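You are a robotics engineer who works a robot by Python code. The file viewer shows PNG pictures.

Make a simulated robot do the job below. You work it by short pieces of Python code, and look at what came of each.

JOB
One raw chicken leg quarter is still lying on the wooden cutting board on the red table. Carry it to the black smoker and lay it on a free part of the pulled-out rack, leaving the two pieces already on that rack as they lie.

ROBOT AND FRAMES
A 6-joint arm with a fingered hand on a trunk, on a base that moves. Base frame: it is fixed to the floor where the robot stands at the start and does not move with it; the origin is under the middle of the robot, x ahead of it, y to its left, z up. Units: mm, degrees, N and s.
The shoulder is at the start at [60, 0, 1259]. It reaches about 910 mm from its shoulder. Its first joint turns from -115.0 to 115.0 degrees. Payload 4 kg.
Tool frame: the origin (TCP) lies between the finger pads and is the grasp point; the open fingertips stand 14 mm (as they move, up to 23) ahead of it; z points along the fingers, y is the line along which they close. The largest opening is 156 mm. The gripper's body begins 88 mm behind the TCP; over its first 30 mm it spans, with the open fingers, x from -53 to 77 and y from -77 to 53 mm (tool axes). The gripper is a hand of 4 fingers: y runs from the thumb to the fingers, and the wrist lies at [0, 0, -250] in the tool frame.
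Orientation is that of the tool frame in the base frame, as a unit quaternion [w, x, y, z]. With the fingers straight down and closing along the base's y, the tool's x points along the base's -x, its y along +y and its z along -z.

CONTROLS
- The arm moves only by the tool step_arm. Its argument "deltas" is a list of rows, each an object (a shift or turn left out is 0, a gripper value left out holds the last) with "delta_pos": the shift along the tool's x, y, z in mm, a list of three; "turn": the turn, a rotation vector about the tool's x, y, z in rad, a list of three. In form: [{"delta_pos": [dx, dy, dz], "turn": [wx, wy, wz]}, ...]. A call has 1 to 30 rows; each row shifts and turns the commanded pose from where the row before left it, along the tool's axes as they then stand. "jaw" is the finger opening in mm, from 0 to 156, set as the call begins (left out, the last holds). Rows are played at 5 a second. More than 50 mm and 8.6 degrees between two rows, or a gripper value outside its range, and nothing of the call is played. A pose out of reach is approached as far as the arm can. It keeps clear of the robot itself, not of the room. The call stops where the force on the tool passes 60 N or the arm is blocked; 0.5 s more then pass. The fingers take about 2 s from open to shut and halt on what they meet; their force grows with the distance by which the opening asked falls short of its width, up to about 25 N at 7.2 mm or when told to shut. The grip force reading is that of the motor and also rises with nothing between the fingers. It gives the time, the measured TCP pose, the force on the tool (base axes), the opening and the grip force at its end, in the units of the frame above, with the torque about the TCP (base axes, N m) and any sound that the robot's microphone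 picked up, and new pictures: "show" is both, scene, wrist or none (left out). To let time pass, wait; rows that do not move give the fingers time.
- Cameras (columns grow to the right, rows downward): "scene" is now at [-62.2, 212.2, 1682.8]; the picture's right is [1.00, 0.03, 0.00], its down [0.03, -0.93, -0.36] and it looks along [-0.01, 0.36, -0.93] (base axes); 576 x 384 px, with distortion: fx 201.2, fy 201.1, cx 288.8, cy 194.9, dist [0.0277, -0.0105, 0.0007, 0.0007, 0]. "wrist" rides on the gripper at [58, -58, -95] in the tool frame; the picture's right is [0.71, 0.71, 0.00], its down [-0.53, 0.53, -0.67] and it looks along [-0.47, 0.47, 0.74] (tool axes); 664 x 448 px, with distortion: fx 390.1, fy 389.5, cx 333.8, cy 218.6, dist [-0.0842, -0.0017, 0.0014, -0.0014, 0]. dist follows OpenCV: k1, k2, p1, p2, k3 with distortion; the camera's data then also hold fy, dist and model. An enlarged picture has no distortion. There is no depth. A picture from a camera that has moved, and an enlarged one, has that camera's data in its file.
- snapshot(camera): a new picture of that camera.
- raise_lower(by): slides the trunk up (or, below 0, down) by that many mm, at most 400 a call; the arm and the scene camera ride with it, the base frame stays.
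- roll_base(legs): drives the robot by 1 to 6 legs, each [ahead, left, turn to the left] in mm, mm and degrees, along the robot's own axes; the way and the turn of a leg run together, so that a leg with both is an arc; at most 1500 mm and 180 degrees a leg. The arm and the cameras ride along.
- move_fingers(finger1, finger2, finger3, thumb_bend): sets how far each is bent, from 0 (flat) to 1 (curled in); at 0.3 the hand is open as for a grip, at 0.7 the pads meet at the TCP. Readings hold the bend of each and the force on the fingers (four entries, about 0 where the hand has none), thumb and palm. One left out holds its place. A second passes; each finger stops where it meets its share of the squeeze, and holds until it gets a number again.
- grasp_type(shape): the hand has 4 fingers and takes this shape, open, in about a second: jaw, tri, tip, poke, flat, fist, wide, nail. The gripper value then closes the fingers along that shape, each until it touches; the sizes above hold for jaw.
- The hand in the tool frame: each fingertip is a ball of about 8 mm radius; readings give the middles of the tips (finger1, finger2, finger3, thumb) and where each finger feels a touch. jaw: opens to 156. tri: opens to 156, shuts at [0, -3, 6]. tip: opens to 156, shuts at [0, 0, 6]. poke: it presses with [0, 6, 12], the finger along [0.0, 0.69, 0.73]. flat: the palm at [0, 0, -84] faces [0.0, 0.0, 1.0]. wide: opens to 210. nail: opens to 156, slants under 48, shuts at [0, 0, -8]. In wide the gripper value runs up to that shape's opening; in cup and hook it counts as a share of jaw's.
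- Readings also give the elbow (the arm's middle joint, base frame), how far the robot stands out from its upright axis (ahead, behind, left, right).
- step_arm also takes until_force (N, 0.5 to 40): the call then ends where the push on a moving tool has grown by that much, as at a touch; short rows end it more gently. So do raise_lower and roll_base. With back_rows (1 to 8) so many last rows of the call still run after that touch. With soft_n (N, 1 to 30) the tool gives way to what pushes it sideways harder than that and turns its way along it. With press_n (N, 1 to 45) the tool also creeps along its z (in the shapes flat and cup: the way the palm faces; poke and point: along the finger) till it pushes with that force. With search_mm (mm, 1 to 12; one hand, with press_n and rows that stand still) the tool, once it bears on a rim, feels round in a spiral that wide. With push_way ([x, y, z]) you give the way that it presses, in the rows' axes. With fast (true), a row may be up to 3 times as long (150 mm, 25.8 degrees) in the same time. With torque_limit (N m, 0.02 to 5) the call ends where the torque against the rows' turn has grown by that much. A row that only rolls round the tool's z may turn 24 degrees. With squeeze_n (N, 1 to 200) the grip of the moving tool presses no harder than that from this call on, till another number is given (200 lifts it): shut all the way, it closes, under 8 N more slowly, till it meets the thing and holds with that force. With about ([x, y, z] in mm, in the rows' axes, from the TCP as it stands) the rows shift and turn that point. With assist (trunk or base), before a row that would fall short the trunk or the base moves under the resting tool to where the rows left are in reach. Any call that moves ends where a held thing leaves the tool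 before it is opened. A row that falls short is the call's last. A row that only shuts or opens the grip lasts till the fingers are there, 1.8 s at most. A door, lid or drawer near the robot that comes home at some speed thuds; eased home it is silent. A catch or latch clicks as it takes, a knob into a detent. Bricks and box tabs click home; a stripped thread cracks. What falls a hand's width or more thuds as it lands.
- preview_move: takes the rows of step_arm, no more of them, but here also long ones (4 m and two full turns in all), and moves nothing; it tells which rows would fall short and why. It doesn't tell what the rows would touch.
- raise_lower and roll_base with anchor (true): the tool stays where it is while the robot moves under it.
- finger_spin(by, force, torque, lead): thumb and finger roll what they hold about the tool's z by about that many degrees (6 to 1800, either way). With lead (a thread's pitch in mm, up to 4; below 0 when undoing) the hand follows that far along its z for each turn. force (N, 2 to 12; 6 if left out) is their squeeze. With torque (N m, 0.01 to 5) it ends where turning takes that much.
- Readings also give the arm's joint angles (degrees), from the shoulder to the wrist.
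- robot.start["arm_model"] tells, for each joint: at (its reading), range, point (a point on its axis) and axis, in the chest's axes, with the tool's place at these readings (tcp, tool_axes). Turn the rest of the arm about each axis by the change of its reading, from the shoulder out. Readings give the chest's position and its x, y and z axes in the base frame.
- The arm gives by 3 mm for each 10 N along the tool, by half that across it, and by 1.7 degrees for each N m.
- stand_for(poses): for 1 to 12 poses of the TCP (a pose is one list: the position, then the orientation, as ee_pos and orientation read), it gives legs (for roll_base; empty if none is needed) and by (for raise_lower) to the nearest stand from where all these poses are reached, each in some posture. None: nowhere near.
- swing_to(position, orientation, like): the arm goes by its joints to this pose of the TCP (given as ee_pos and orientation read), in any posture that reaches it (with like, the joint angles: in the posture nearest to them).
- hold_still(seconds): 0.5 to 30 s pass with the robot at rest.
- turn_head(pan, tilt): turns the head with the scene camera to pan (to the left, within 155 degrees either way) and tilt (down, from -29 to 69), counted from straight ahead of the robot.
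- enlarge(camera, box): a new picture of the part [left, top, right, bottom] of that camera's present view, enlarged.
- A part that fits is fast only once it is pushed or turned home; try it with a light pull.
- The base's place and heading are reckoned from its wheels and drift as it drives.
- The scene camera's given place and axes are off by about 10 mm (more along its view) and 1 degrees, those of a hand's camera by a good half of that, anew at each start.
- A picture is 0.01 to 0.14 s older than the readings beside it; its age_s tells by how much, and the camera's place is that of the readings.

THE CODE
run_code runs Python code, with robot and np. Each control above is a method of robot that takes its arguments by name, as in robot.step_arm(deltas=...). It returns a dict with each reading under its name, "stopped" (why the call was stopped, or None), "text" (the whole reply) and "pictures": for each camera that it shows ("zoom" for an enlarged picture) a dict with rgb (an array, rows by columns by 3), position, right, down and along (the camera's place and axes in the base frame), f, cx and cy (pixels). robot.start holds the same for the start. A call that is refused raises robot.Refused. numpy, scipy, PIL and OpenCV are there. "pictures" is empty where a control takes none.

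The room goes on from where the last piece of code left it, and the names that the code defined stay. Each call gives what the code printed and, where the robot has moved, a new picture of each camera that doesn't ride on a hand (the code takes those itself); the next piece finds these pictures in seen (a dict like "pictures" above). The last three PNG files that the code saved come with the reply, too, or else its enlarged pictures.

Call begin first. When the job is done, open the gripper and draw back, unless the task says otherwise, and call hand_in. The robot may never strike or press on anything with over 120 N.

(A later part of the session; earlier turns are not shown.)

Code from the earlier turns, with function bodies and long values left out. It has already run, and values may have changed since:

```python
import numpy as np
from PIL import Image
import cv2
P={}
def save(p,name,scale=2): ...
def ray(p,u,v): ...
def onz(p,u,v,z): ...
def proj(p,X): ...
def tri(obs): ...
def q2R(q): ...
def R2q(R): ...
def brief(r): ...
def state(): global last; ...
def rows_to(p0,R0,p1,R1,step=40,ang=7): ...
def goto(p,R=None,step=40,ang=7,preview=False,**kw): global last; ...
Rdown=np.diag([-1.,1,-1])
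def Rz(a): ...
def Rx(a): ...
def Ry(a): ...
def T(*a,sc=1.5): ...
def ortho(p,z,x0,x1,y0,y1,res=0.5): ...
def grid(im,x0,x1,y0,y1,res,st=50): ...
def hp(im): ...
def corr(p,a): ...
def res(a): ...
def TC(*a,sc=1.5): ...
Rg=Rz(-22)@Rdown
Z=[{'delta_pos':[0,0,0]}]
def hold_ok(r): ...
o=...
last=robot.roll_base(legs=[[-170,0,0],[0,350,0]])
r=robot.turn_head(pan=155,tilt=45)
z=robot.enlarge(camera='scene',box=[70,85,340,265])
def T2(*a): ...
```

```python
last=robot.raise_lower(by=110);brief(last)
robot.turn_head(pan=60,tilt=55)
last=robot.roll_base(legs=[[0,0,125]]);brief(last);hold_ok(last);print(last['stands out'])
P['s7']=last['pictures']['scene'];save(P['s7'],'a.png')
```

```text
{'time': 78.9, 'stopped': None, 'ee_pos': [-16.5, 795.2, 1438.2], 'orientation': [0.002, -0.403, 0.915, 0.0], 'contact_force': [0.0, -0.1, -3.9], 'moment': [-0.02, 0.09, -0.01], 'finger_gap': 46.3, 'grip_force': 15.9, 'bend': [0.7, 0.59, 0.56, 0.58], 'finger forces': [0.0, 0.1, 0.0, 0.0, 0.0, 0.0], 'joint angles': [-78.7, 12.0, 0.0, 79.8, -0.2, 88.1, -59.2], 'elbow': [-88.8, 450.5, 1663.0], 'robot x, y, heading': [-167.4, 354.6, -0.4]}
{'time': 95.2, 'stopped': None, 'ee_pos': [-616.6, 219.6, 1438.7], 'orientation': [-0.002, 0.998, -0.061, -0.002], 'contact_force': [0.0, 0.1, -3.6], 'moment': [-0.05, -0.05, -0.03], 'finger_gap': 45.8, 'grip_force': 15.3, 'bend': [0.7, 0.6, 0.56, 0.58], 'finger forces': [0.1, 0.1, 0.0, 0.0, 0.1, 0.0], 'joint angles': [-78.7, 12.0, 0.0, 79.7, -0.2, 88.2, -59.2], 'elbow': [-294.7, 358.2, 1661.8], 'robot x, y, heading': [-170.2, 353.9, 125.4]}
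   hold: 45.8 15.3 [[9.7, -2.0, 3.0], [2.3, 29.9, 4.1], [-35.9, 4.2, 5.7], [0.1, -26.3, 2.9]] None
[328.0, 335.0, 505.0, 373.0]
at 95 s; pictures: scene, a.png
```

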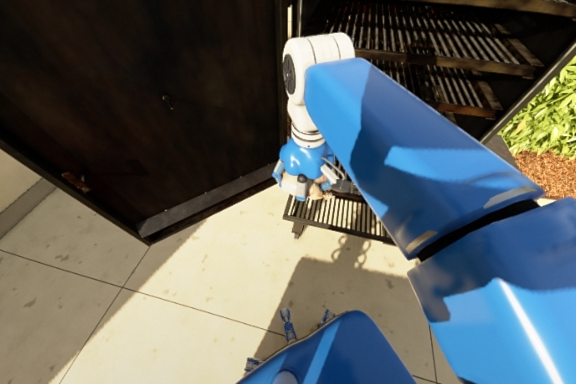

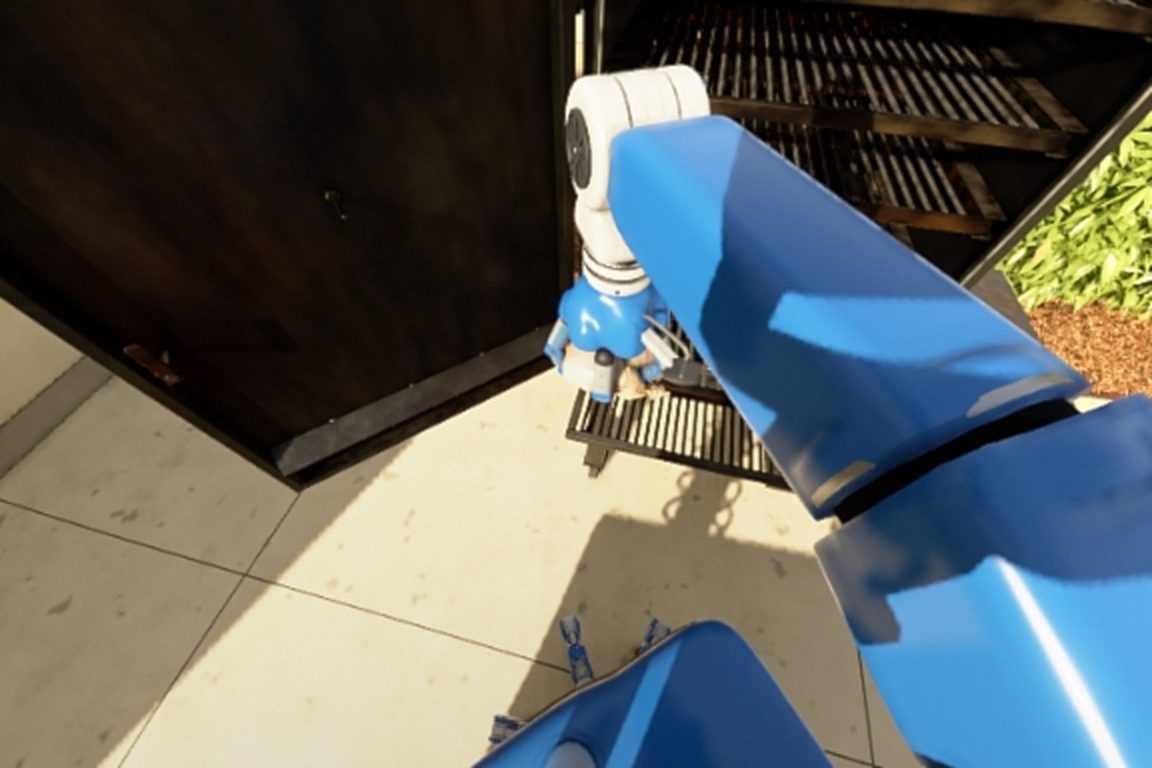

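```python
Rp=Rz(138)@Rdown
o=goto([-650,481,1400],Rp,step=22,preview=True)
if 'would fall short' not in o['text']:
    goto([-650,481,1400],Rp,step=22);hold_ok(last)
    last=robot.roll_base(legs=[[94,70,0]]);brief(last);hold_ok(last)
    r=robot.turn_head(pan=45,tilt=50);P['s8']=r['pictures']['scene'];save(P['s8'],'a.png')
    r=robot.snapshot(camera='wrist');P['w8']=r['pictures']['wrist'];save(P['w8'],'b.png',1.5)
```

```text
13 every row is in reach
fingertips at the last pose, as now bent (base frame): [[-642.0, 475.0, 1397.0], [-669.0, 457.0, 1396.0], [-680.0, 502.0, 1394.0], [-633.0, 500.0, 1397.0]]
{'time': 98.5, 'stopped': None, 'ee_pos': [-650.8, 480.3, 1399.2], 'orientation': [0.001, 0.934, -0.358, 0.0], 'contact_force': [0.1, -0.2, -3.8], 'moment': [-0.06, -0.01, 0.01], 'finger_gap': 45.8, 'grip_force': 16.0, 'bend': [0.71, 0.6, 0.56, 0.58], 'finger forces': [0.1, 0.0, 0.0, 0.0, 0.0, 0.0], 'joint angles': [-44.7, 12.6, 0.0, 85.3, 0.1, 82.0, -58.2], 'elbow': [-303.6, 419.8, 1662.1], 'robot x, y, heading': [-170.2, 353.9, 125.4]}
   hold: 45.8 16.0 [[9.7, -2.0, 3.0], [2.3, 29.9, 4.1], [-35.9, 4.2, 5.7], [0.1, -26.3, 2.9]] None
{'time': 101.1, 'stopped': None, 'ee_pos': [-760.6, 516.6, 1400.8], 'orientation': [0.001, 0.934, -0.358, -0.001], 'contact_force': [-0.3, -0.3, -4.5], 'moment': [-0.05, -0.03, 0.0], 'finger_gap': 45.8, 'grip_force': 16.0, 'bend': [0.71, 0.6, 0.56, 0.58], 'finger forces': [0.1, 0.0, 0.0, 0.0, 0.0, 0.1], 'joint angles': [-44.7, 12.6, 0.0, 85.3, 0.1, 82.1, -58.2], 'elbow': [-410.7, 456.2, 1661.1], 'robot x, y, heading': [-277.6, 388.5, 125.0]}
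   hold: 45.8 16.0 [[9.7, -2.0, 3.0], [2.3, 29.9, 4.1], [-35.9, 4.2, 5.7], [0.1, -26.3, 2.9]] None
at 103 s; pictures: scene, a.png, b.png
```

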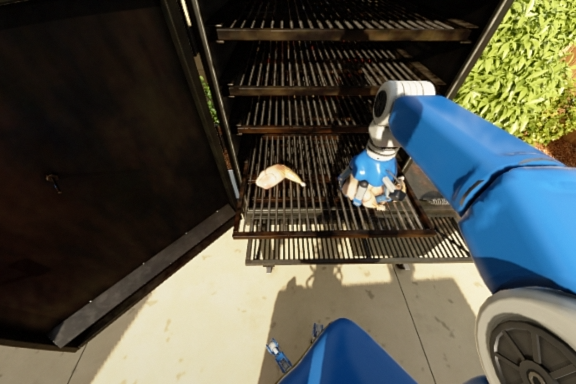

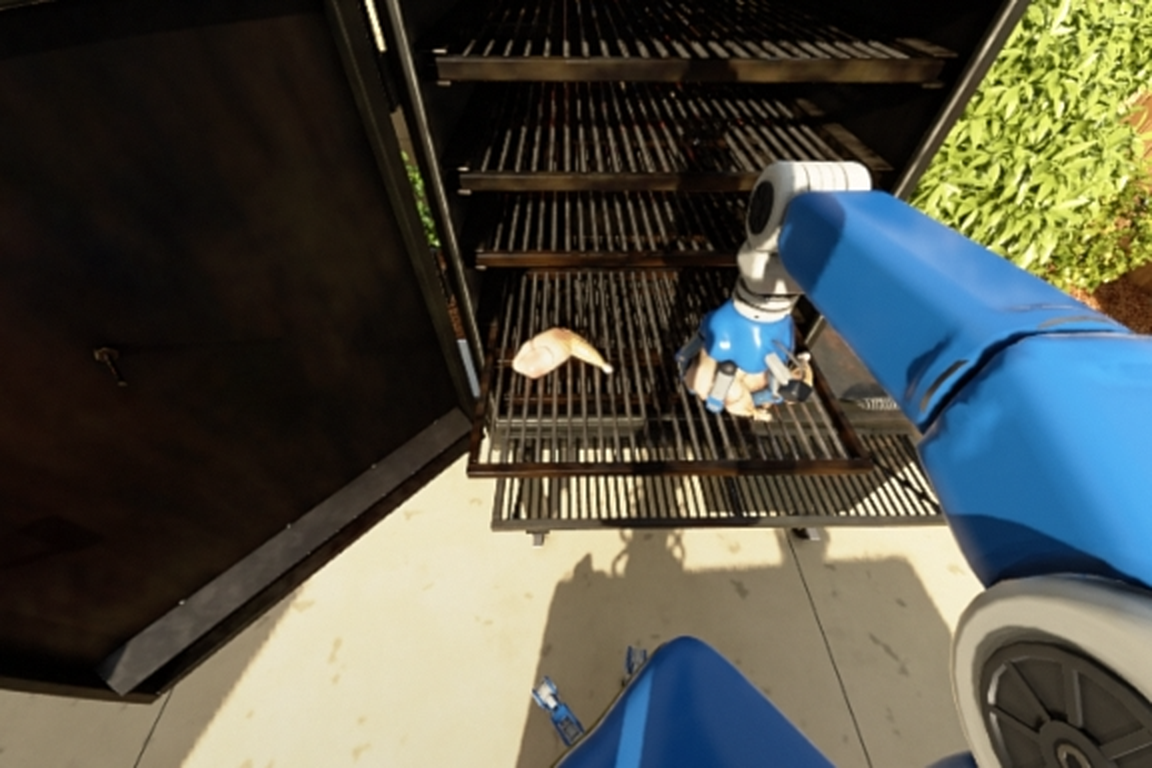

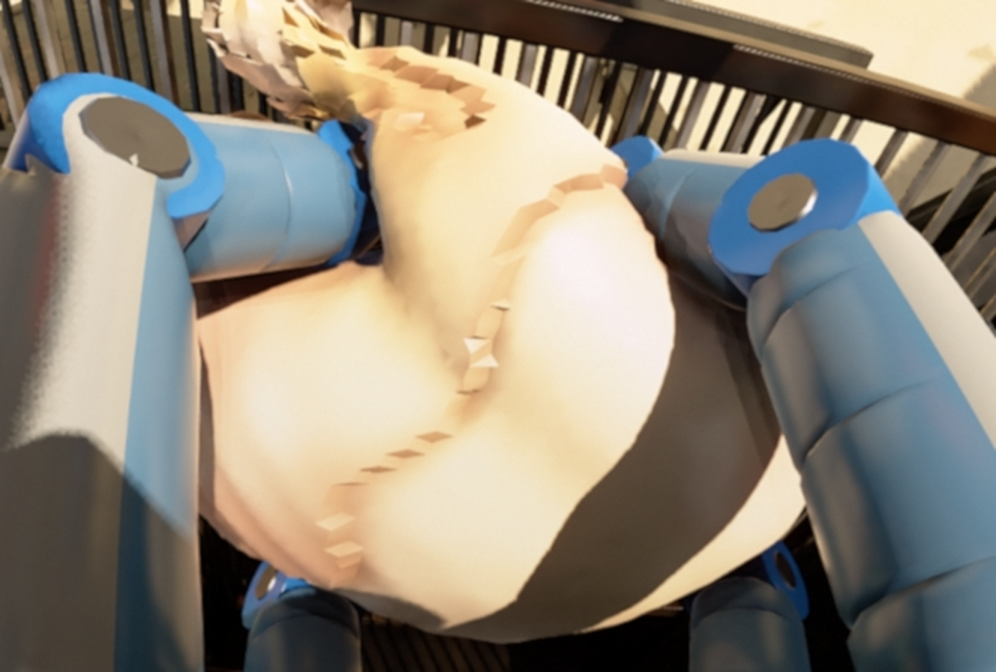

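```python
z=robot.enlarge(camera='scene',box=[220,110,460,270]);P['z8']=z['pictures']['zoom'];save(P['z8'],'a.png',2)
print('FL',T2(('s2',378,362),('s6',162,494),('s8',468,472)),onz(P['s8'],234,236,1215))
print('FR',T2(('s2',694,295),('s6',629,399),('s8',872,463)),onz(P['s8'],436,231.5,1215))
print('bone L',T2(('s2',490,278),('s6',373,359),('s8',609,370)),onz(P['s8'],304.5,185,1222))
print('bone R',T2(('s2',639,246),('s6',579,316),('s8',806,357)),onz(P['s8'],403,178.5,1232))
B3=(-1200,-650,100,950)
ims=[grid(ortho(P[k],1220,*B3,res=1.0),*B3,1.0,100) for k in ['z6','z8']]
for im in ims: cv2.circle(im,(int(-884-B3[0]),int(B3[3]-541)),70,(0,255,0),2)
Image.fromarray(np.hstack(ims)).save('b.png')
print(proj(P['z8'],last['ee_pos'])*2, proj(P['z8'],np.array(last['fingertips'])@q2R(last['orientation']).T+last['ee_pos'])*2)
```

```text
FL (array([-807.,  157., 1227.]), [4.3, 9.3, 13.1]) [-805.82765541  143.89384302 1215.        ]
FR (array([-713.,  833., 1205.]), [7.9, 1.3, 9.1]) [-709.3044443   812.13323867 1215.        ]
bone L (array([-990.,  440., 1224.]), [10.1, 6.3, 16.2]) [-985.32607964  423.89250528 1222.        ]
bone R (array([-962.,  854., 1215.]), [10.1, 3.4, 13.3]) [-943.59830239  820.29567562 1232.        ]
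[[677.41415342 412.19463999]] [[673.48470016 428.59200152]
 [623.23922736 397.89268135]
 [688.69648433 375.25183629]
 [722.2222807  435.28788124]]
at 103 s; pictures: a.png, b.png
```

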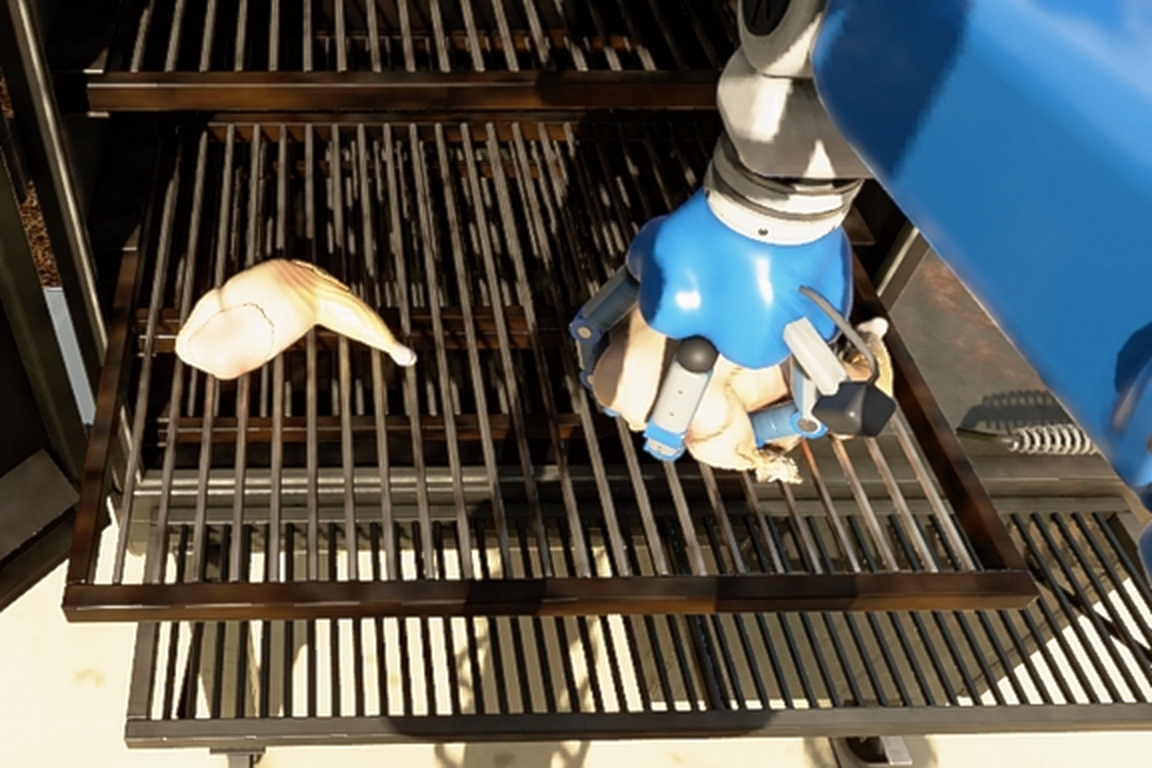

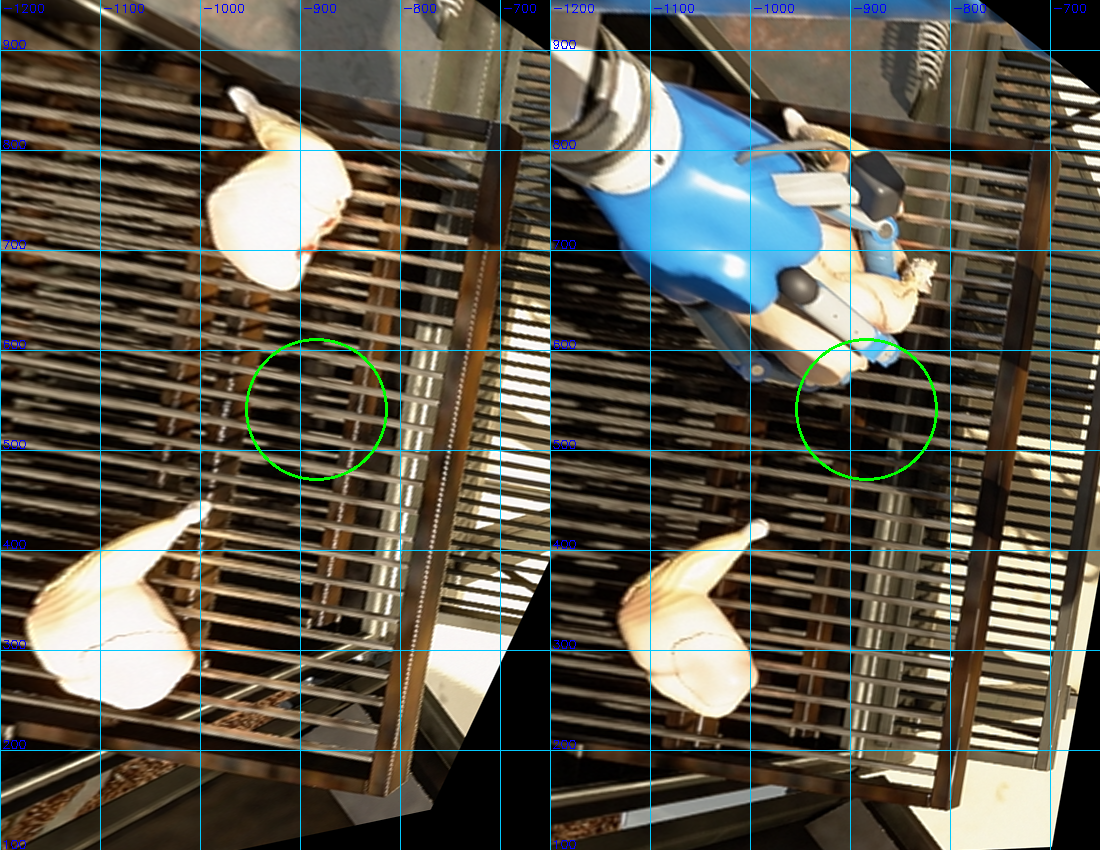

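```python
o=goto([-893,515,1225],Rp,step=20,preview=True)
o=goto([-893,515,1350],Rp,step=18,preview=True)
if 'would fall short' not in o['text']:
    goto([-893,515,1350],Rp,step=15);hold_ok(last)
    goto([-893,515,1295],Rp,step=6,until_force=4);hold_ok(last)
    last=robot.hold_still(seconds=1);hold_ok(last)
    z=robot.enlarge(camera='scene',box=[240,110,450,250]);P['z9']=z['pictures']['zoom'];save(P['z9'],'a.png',2)
    r=robot.snapshot(camera='wrist');P['w9']=r['pictures']['wrist'];save(P['w9'],'b.png',1.5)
```

```text
12 every row is in reach
fingertips at the last pose, as now bent (base frame): [[-884.0, 511.0, 1221.0], [-912.0, 492.0, 1220.0], [-922.0, 537.0, 1218.0], [-876.0, 535.0, 1221.0]]
8 every row is in reach
fingertips at the last pose, as now bent (base frame): [[-884.0, 511.0, 1346.0], [-912.0, 493.0, 1345.0], [-923.0, 538.0, 1343.0], [-876.0, 536.0, 1346.0]]
{'time': 105.0, 'stopped': None, 'ee_pos': [-893.7, 517.6, 1349.9], 'orientation': [0.001, 0.934, -0.358, 0.0], 'contact_force': [-0.8, -0.1, -3.9], 'moment': [-0.08, -0.04, 0.01], 'finger_gap': 45.8, 'grip_force': 16.7, 'bend': [0.71, 0.6, 0.56, 0.58], 'finger forces': [0.0, 0.0, 0.0, 0.0, 0.1, 0.1], 'joint angles': [-47.2, 42.2, 0.0, 49.4, 0.1, 88.4, -55.8], 'elbow': [-546.4, 470.5, 1570.2], 'robot x, y, heading': [-277.6, 388.6, 125.0]}
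   hold: 45.8 16.7 [[9.7, -2.0, 3.0], [2.3, 29.9, 4.1], [-35.9, 4.2, 5.7], [0.1, -26.3, 2.9]] None
{'time': 107.8, 'stopped': None, 'ee_pos': [-894.4, 513.7, 1294.2], 'orientation': [0.001, 0.934, -0.358, 0.0], 'contact_force': [0.8, -0.1, -4.0], 'moment': [-0.04, -0.03, 0.0], 'finger_gap': 45.8, 'grip_force': 15.7, 'bend': [0.71, 0.6, 0.56, 0.58], 'finger forces': [0.1, 0.0, 0.0, 0.1, 0.0, 0.0], 'joint angles': [-47.4, 41.8, 0.0, 59.1, 0.1, 79.1, -55.5], 'elbow': [-543.3, 469.0, 1576.1], 'robot x, y, heading': [-277.6, 388.6, 125.0]}
   hold: 45.8 15.7 [[9.7, -2.0, 3.0], [2.3, 29.9, 4.1], [-35.9, 4.2, 5.7], [0.1, -26.3, 2.9]] None
   hold: 45.8 16.0 [[9.7, -2.0, 3.0], [2.3, 29.9, 4.1], [-35.9, 4.2, 5.7], [0.1, -26.3, 2.9]] [0.18, -0.03, -3.9]
at 109 s; pictures: scene, a.png, b.png
```

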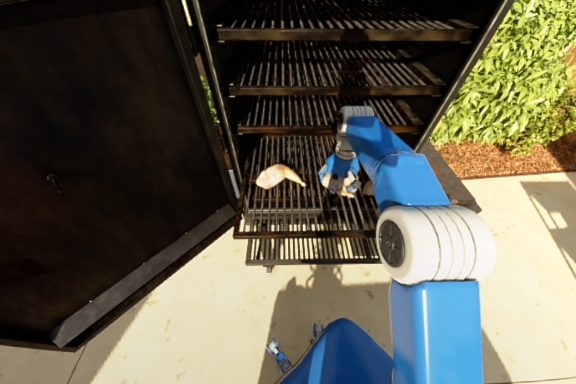

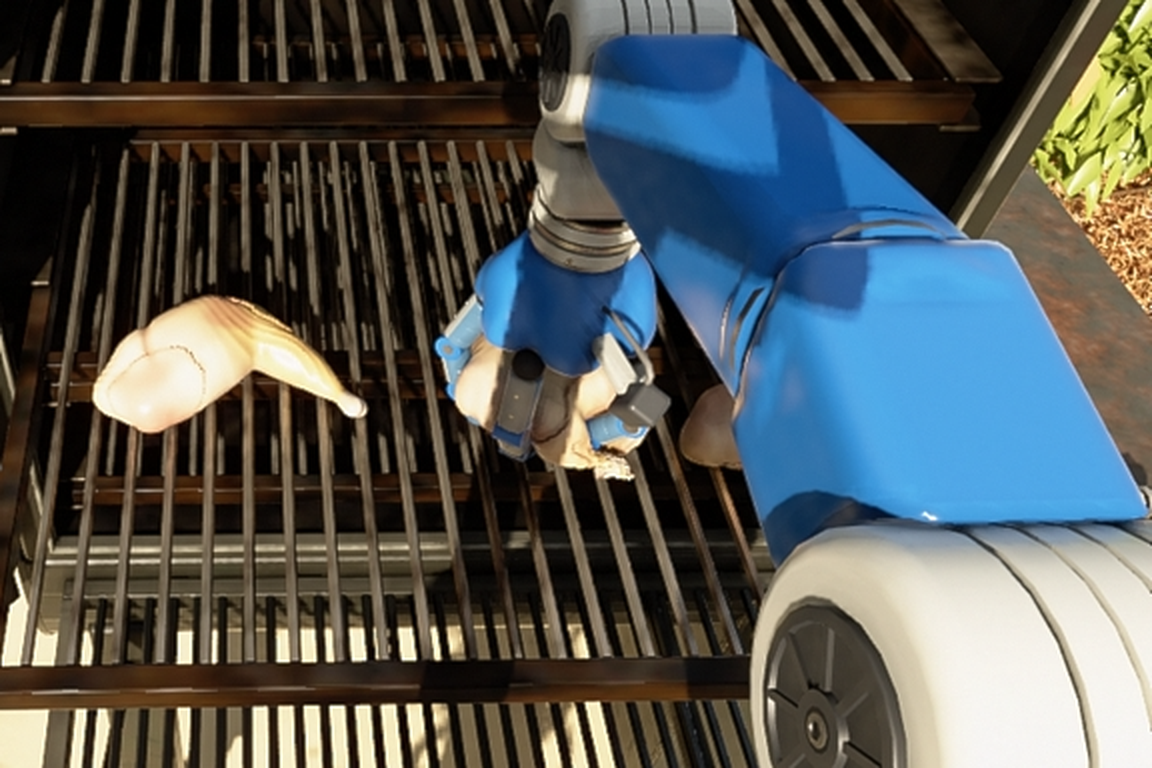

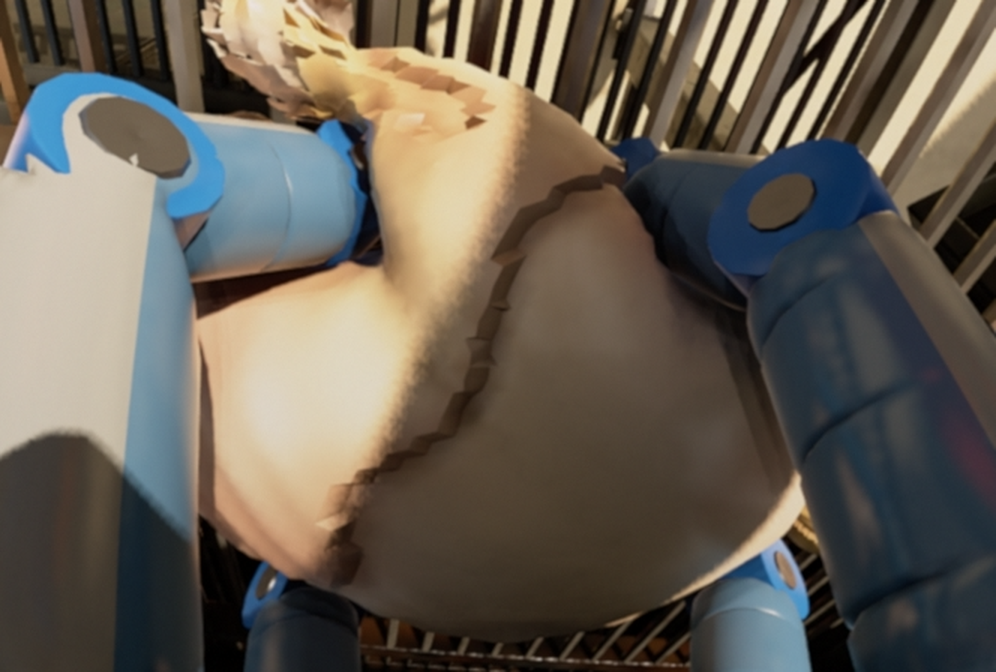

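```python
goto([-894,514,1245],Rp,step=5,until_force=3);hold_ok(last)
if not last['stopped']:
    goto([-894,514,1200],Rp,step=2,until_force=2.5)
last=robot.hold_still(seconds=1);print(last['text'])
z=robot.enlarge(camera='scene',box=[270,140,405,230]);P['z10']=z['pictures']['zoom'];save(P['z10'],'a.png',2)
r=robot.snapshot(camera='wrist');P['w10']=r['pictures']['wrist'];save(P['w10'],'b.png',1.5)
```

```text
{'time': 111.3, 'stopped': None, 'ee_pos': [-891.1, 513.6, 1245.6], 'orientation': [0.001, 0.934, -0.358, 0.0], 'contact_force': [0.8, -0.5, -4.0], 'moment': [-0.04, -0.01, -0.03], 'finger_gap': 45.8, 'grip_force': 15.8, 'bend': [0.71, 0.6, 0.56, 0.58], 'finger forces': [0.1, 0.1, 0.0, 0.0, 0.0, 0.1], 'joint angles': [-47.4, 43.2, 0.0, 64.7, 0.1, 72.0, -55.5], 'elbow': [-549.0, 468.0, 1568.4], 'robot x, y, heading': [-277.6, 388.6, 125.0]}
   hold: 45.8 15.8 [[9.7, -2.0, 3.0], [2.3, 29.9, 4.1], [-35.9, 4.2, 5.7], [0.1, -26.3, 2.9]] None
{'time': 113.4, 'stopped': "stopped in row 8: the force on the tool changed by as much as was asked; the commanded pose now lies on the row's line, as far along as the tool got", 'ee_pos': [-893.8, 513.9, 1235.7], 'orientation': [0.001, 0.934, -0.358, -0.001], 'contact_force': [-0.4, 0.3, -2.6], 'moment': [-0.01, -0.02, 0.06], 'finger_gap': 45.8, 'grip_force': 16.3, 'bend': [0.71, 0.6, 0.56, 0.58], 'finger forces': [0.0, 0.0, 0.8, 0.0, 0.0, 0.1], 'joint angles': [-47.5, 44.1, 0.0, 65.0, -0.1, 70.7, -55.4], 'elbow': [-552.4, 467.4, 1564.8], 'robot x, y, heading': [-277.6, 388.6, 125.0]}
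  >> touch: [-, -, [-35.4, -0.5, 15.0], -]
time: 114.4
ee_pos: [-893.9, 513.9, 1235.7]
orientation: [0.001, 0.934, -0.358, -0.001]
contact_force: [-0.1, -0.3, -2.8]
mean force: [0.36, -0.3, -2.61]
moment: [-0.02, -0.02, 0.02]
finger_gap: 45.8
grip_force: 16.1
shape: wide
bend: [0.71, 0.6, 0.56, 0.58]
finger forces: [0.1, 0.0, 1.0, 0.0, 0.0, 0.0]
fingertips: [[9.7, -2.0, 3.0], [2.3, 29.9, 4.1], [-36.2, 3.0, 5.9], [0.1, -26.3, 2.9]]
touch: [-, -, [-34.8, -1.2, 15.7], -]
joint angles: [-47.5, 44.1, 0.0, 65.0, 0.0, 70.8, -55.4]
elbow: [-552.4, 467.4, 1564.8]
trunk travel left (down, up): [-923.0, 67.0]
robot x, y, heading: [-277.6, 388.6, 125.0]
stands out: [529.0, 318.0, 504.0, 372.0]
chest position: [-278.7, 389.2, 1368.0]
chest axes: [[-0.5756, 0.8177, -0.0002], [-0.8177, -0.5756, -0.0001], [-0.0002, 0.0, 1.0]]
head pan, tilt: [45.0, 50.0]
at 114 s; pictures: scene, a.png, b.png
```

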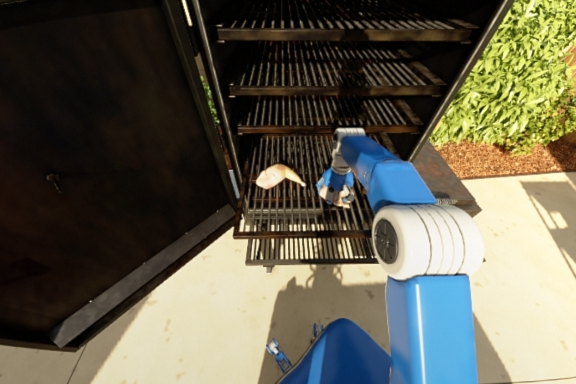

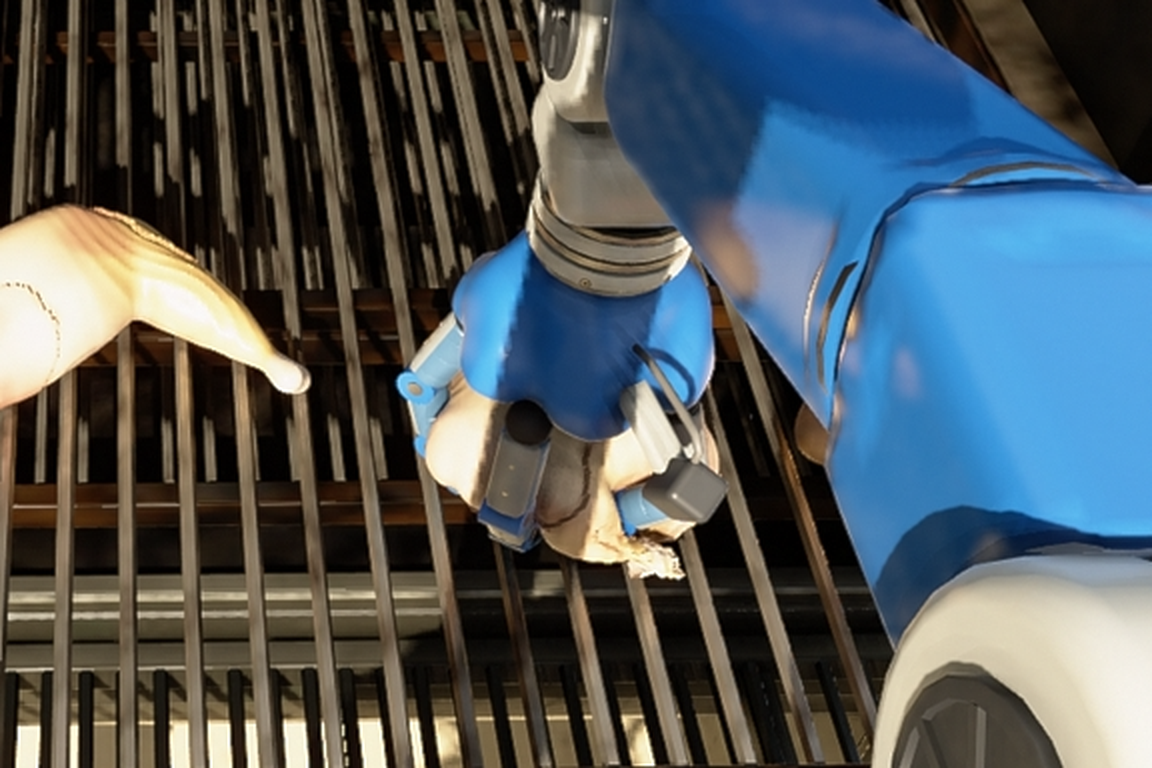

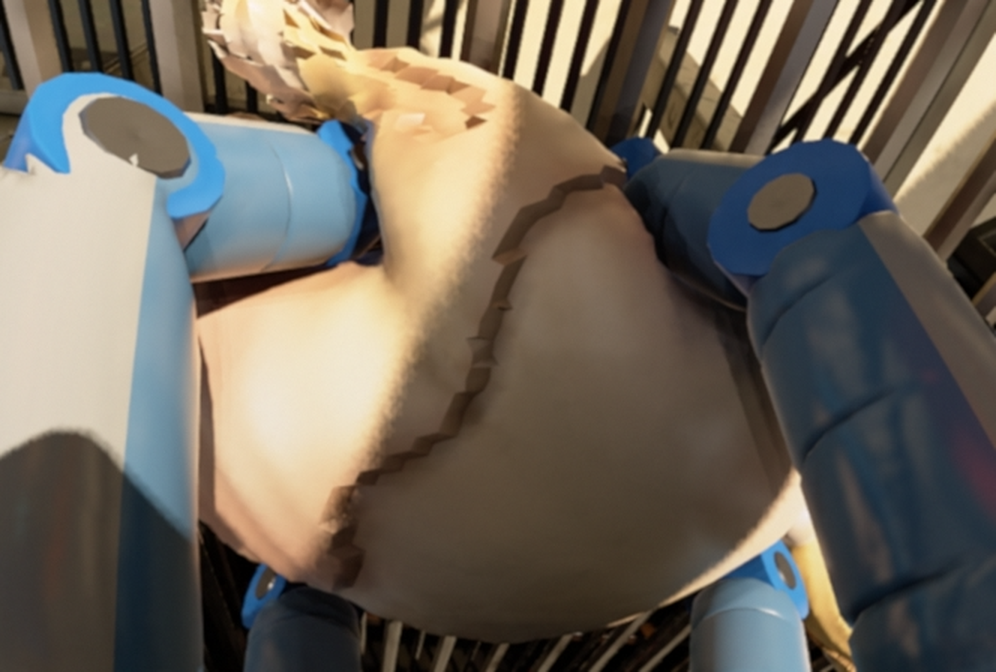

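```python
last=robot.step_arm(deltas=[{'delta_pos':[0,0,-2]}]*2);brief(last)
for j in [58,70,82,95,110]:
    last=robot.step_arm(deltas=Z*3,jaw=j)
    print(j,last['stopped'],last['ee_pos'],last['finger_gap'],last['grip_force'],last.get('mean force'),last['finger forces'],last['fingertips'])
    if last['stopped'] or max(last['finger forces'])>4: break
z=robot.enlarge(camera='scene',box=[270,140,405,230]);save(z['pictures']['zoom'],'a.png',2)
r=robot.snapshot(camera='wrist');save(r['pictures']['wrist'],'b.png',1.5)
```

```text
{'time': 115.1, 'stopped': None, 'ee_pos': [-892.2, 514.3, 1238.1], 'orientation': [0.001, 0.934, -0.358, -0.001], 'contact_force': [1.3, 0.0, -3.9], 'moment': [-0.07, -0.02, 0.01], 'finger_gap': 45.8, 'grip_force': 15.9, 'bend': [0.71, 0.6, 0.56, 0.58], 'finger forces': [0.1, 0.1, 0.0, 0.0, 0.0, 0.0], 'joint angles': [-47.5, 43.8, 0.0, 64.7, 0.1, 71.3, -55.5], 'elbow': [-552.7, 470.3, 1566.3], 'robot x, y, heading': [-277.6, 388.6, 125.0]}
58 None [-891.9, 514.2, 1238.3] 59.7 3.2 [0.2, 0.26, -1.3] [0.0, 0.0, 0.0, 0.0, 0.1, 0.0] [[32.7, -0.1, 6.2], [2.0, 40.1, 6.1], [-47.2, 1.8, 6.7], [-0.2, -38.7, 7.3]]
70 None [-891.9, 514.1, 1238.3] 62.2 4.1 [0.15, -0.05, -1.99] [0.0, 0.0, 0.0, 0.1, 0.0, 0.0] [[30.9, -0.7, 4.4], [2.5, 35.4, 4.9], [-43.0, 2.7, 6.0], [-0.4, -37.4, 4.4]]
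82 None [-891.9, 514.2, 1238.3] 71.1 3.1 [0.08, 0.02, -1.93] [0.0, 0.0, 0.2, 0.0, 0.1, 0.0] [[40.8, 1.3, 6.3], [1.0, 40.9, 5.6], [-44.6, 1.1, 6.1], [0.1, -43.8, 5.8]]
95 None [-893.2, 513.2, 1240.0] 88.9 1.0 [-0.28, 0.1, -1.17] [0.0, 0.1, 0.0, 0.0, 0.0, 0.0] [[51.3, -0.4, 5.7], [0.0, 53.5, 6.1], [-53.9, 0.0, 7.0], [-0.6, -51.5, 5.8]]
110 None [-893.0, 513.2, 1240.2] 109.9 0.1 [-0.19, -0.17, -0.23] [0.0, 0.0, 0.1, 0.0, 0.0, 0.1] [[63.4, -0.5, 6.1], [-0.2, 63.2, 6.7], [-62.8, 0.0, 7.0], [0.6, -63.0, 6.9]]
at 125 s; pictures: scene, a.png, b.png
```

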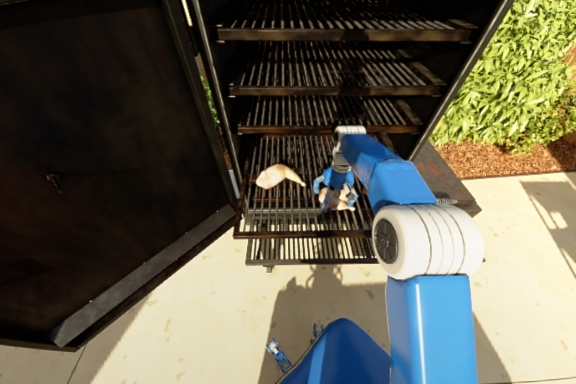

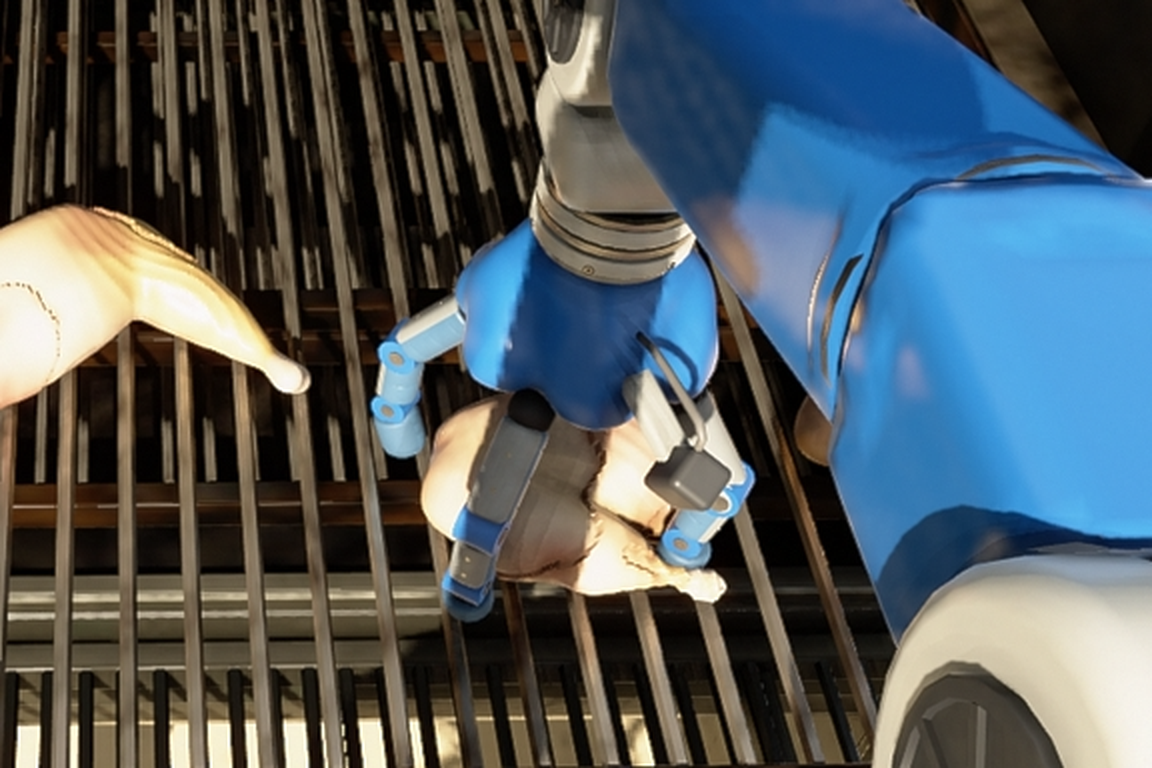

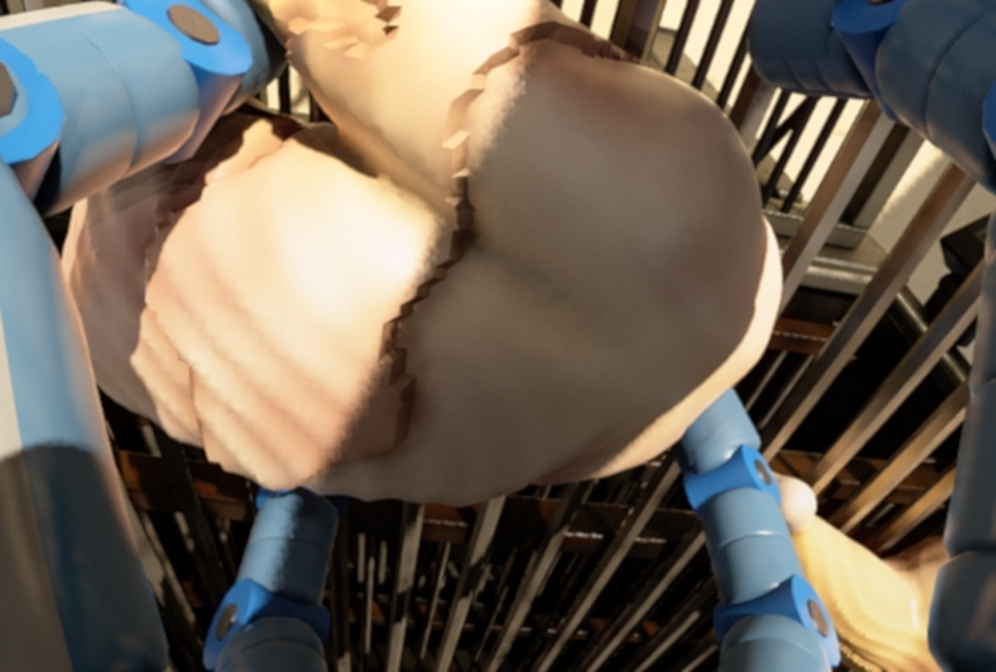

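```python
last=robot.step_arm(deltas=[{'delta_pos':[0,0,-2]}]*3,jaw=125);brief(last)
last=robot.step_arm(deltas=[{'delta_pos':[0,0,-3]}]*5,jaw=140);brief(last)
last=robot.step_arm(deltas=[{'delta_pos':[0,0,-6]}]*12,until_force=4);brief(last)
last=robot.hold_still(seconds=1);print(last.get('mean force'))
z=robot.enlarge(camera='scene',box=[270,140,405,230]);save(z['pictures']['zoom'],'a.png',2)
r=robot.snapshot(camera='wrist');save(r['pictures']['wrist'],'b.png',1.5)
```

```text
{'time': 126.2, 'stopped': None, 'ee_pos': [-893.2, 513.5, 1246.8], 'orientation': [0.001, 0.932, -0.362, 0.003], 'contact_force': [0.2, 0.2, -0.1], 'moment': [0.01, 0.01, -0.03], 'finger_gap': 124.1, 'grip_force': 0.1, 'bend': [0.38, 0.38, 0.38, 0.39], 'finger forces': [0.0, 0.1, 0.1, 0.0, 0.0, 0.1], 'joint angles': [-47.4, 43.9, 0.0, 63.5, 0.1, 72.9, -55.0], 'elbow': [-550.3, 469.8, 1566.1], 'robot x, y, heading': [-277.6, 388.6, 125.0]}
{'time': 127.5, 'stopped': None, 'ee_pos': [-892.0, 514.7, 1261.3], 'orientation': [0.001, 0.932, -0.362, 0.003], 'contact_force': [-0.1, 0.2, 0.9], 'moment': [-0.02, 0.01, 0.04], 'finger_gap': 139.9, 'grip_force': 0.2, 'bend': [0.34, 0.34, 0.34, 0.34], 'finger forces': [0.0, 0.1, 0.0, 0.0, 0.1, 0.0], 'joint angles': [-47.3, 43.2, 0.0, 62.2, 0.1, 74.9, -55.1], 'elbow': [-547.5, 470.4, 1571.8], 'robot x, y, heading': [-277.6, 388.6, 125.0]}
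{'time': 130.9, 'stopped': None, 'ee_pos': [-893.1, 514.4, 1332.9], 'orientation': [0.001, 0.932, -0.362, 0.003], 'contact_force': [-0.8, -0.2, -0.5], 'moment': [-0.01, -0.07, -0.02], 'finger_gap': 139.9, 'grip_force': 0.1, 'bend': [0.34, 0.34, 0.34, 0.34], 'finger forces': [0.0, 0.1, 0.0, 0.0, 0.0, 0.0], 'joint angles': [-47.4, 42.2, 0.0, 52.2, 0.1, 86.0, -55.0], 'elbow': [-545.7, 469.2, 1574.6], 'robot x, y, heading': [-277.6, 388.6, 125.0]}
[-0.1, 0.05, 0.49]
at 132 s; pictures: scene, a.png, b.png
```

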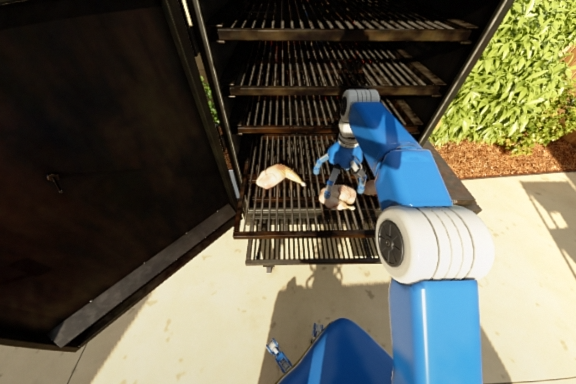

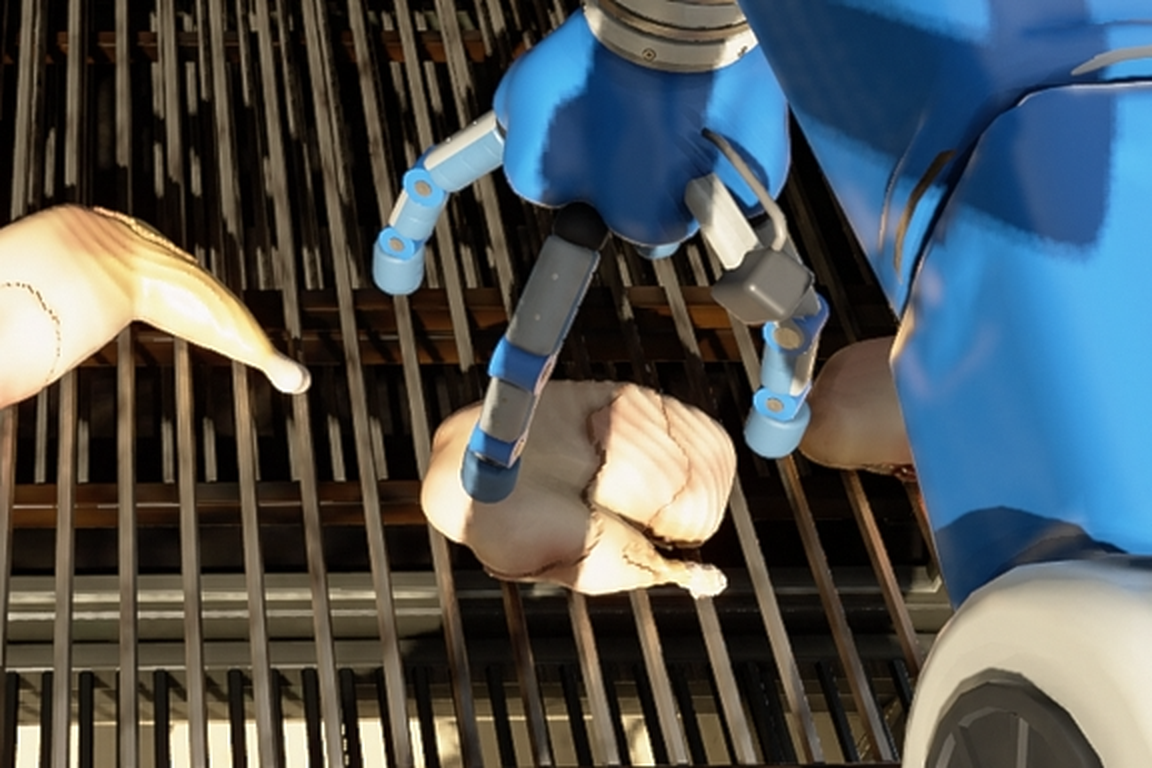

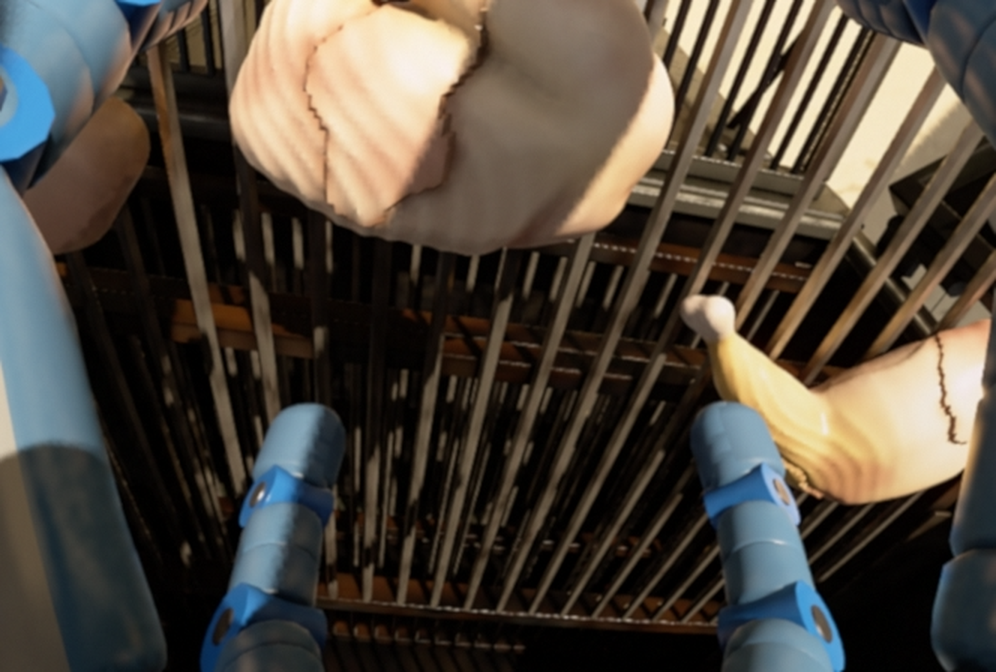

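```python
o=goto([-740,490,1420],Rp,step=25,preview=True)
if 'would fall short' not in o['text']:
    goto([-740,490,1420],Rp,step=25,jaw=156)
    r=robot.snapshot(camera='wrist');save(r['pictures']['wrist'],'b.png',1.5)
    o=goto([-560,790,1420],Rz(95)@Rdown,step=30,preview=True)
    if 'would fall short' not in o['text']: goto([-560,790,1420],Rz(95)@Rdown,step=30)
z=robot.enlarge(camera='scene',box=[220,110,460,270]);A=z['pictures']['zoom']
last=robot.hold_still(seconds=6);brief(last)
z=robot.enlarge(camera='scene',box=[220,110,460,270]);P['z11']=z['pictures']['zoom'];save(P['z11'],'a.png',2)
d=np.abs(cv2.GaussianBlur(A['rgb'],(0,0),1.5).astype(int)-cv2.GaussianBlur(P['z11']['rgb'],(0,0),1.5).astype(int)).max(2);print('max change',d.max(),(d>25).sum())
ims=[grid(ortho(P[k],1220,*B3,res=1.0),*B3,1.0,100) for k in ['z6','z11']]
Image.fromarray(np.hstack(ims)).save('c.png')
```

```text
8 every row is in reach
fingertips at the last pose, as now bent (base frame): [[-682.0, 437.0, 1412.0], [-792.0, 431.0, 1412.0], [-798.0, 541.0, 1412.0], [-688.0, 548.0, 1412.0]]
{'time': 134.1, 'stopped': None, 'ee_pos': [-739.9, 489.6, 1419.4], 'orientation': [-0.004, 0.934, -0.358, -0.002], 'contact_force': [0.3, 0.5, 0.2], 'moment': [-0.03, -0.05, 0.01], 'finger_gap': 155.9, 'grip_force': 0.2, 'bend': [0.3, 0.3, 0.3, 0.3], 'finger forces': [0.1, 0.0, 0.0, 0.1, 0.0, 0.0], 'joint angles': [-48.2, 7.8, 0.0, 88.2, -0.4, 84.0, -54.7], 'elbow': [-391.4, 445.4, 1670.4], 'robot x, y, heading': [-277.6, 388.6, 125.0]}
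12 every row is in reach
fingertips at the last pose, as now bent (base frame): [[-553.0, 705.0, 1412.0], [-647.0, 782.0, 1411.0], [-569.0, 876.0, 1411.0], [-475.0, 798.0, 1412.0]]
{'time': 137.6, 'stopped': None, 'ee_pos': [-562.5, 789.6, 1417.7], 'orientation': [0.001, 0.738, -0.674, -0.001], 'contact_force': [0.1, 0.1, -0.2], 'moment': [0.04, -0.02, 0.0], 'finger_gap': 155.9, 'grip_force': 0.0, 'bend': [0.3, 0.3, 0.3, 0.3], 'finger forces': [0.0, 0.0, 0.0, 0.1, 0.0, 0.0], 'joint angles': [-0.1, 8.1, 0.0, 88.2, 0.2, 83.6, -60.0], 'elbow': [-358.7, 505.4, 1669.4], 'robot x, y, heading': [-277.6, 388.6, 125.0]}
{'time': 143.6, 'stopped': None, 'ee_pos': [-561.8, 790.2, 1417.7], 'orientation': [0.001, 0.738, -0.674, -0.001], 'contact_force': [0.0, 0.3, -0.2], 'moment': [-0.02, -0.03, 0.0], 'finger_gap': 155.9, 'grip_force': 0.2, 'bend': [0.3, 0.3, 0.3, 0.3], 'finger forces': [0.0, 0.0, 0.1, 0.0, 0.0, 0.1], 'joint angles': [-0.1, 8.1, 0.0, 88.2, 0.2, 83.6, -60.0], 'elbow': [-358.3, 504.7, 1671.3], 'robot x, y, heading': [-277.6, 388.6, 125.0]}
max change 51 203
at 144 s; pictures: scene, b.png, a.png, c.png
```

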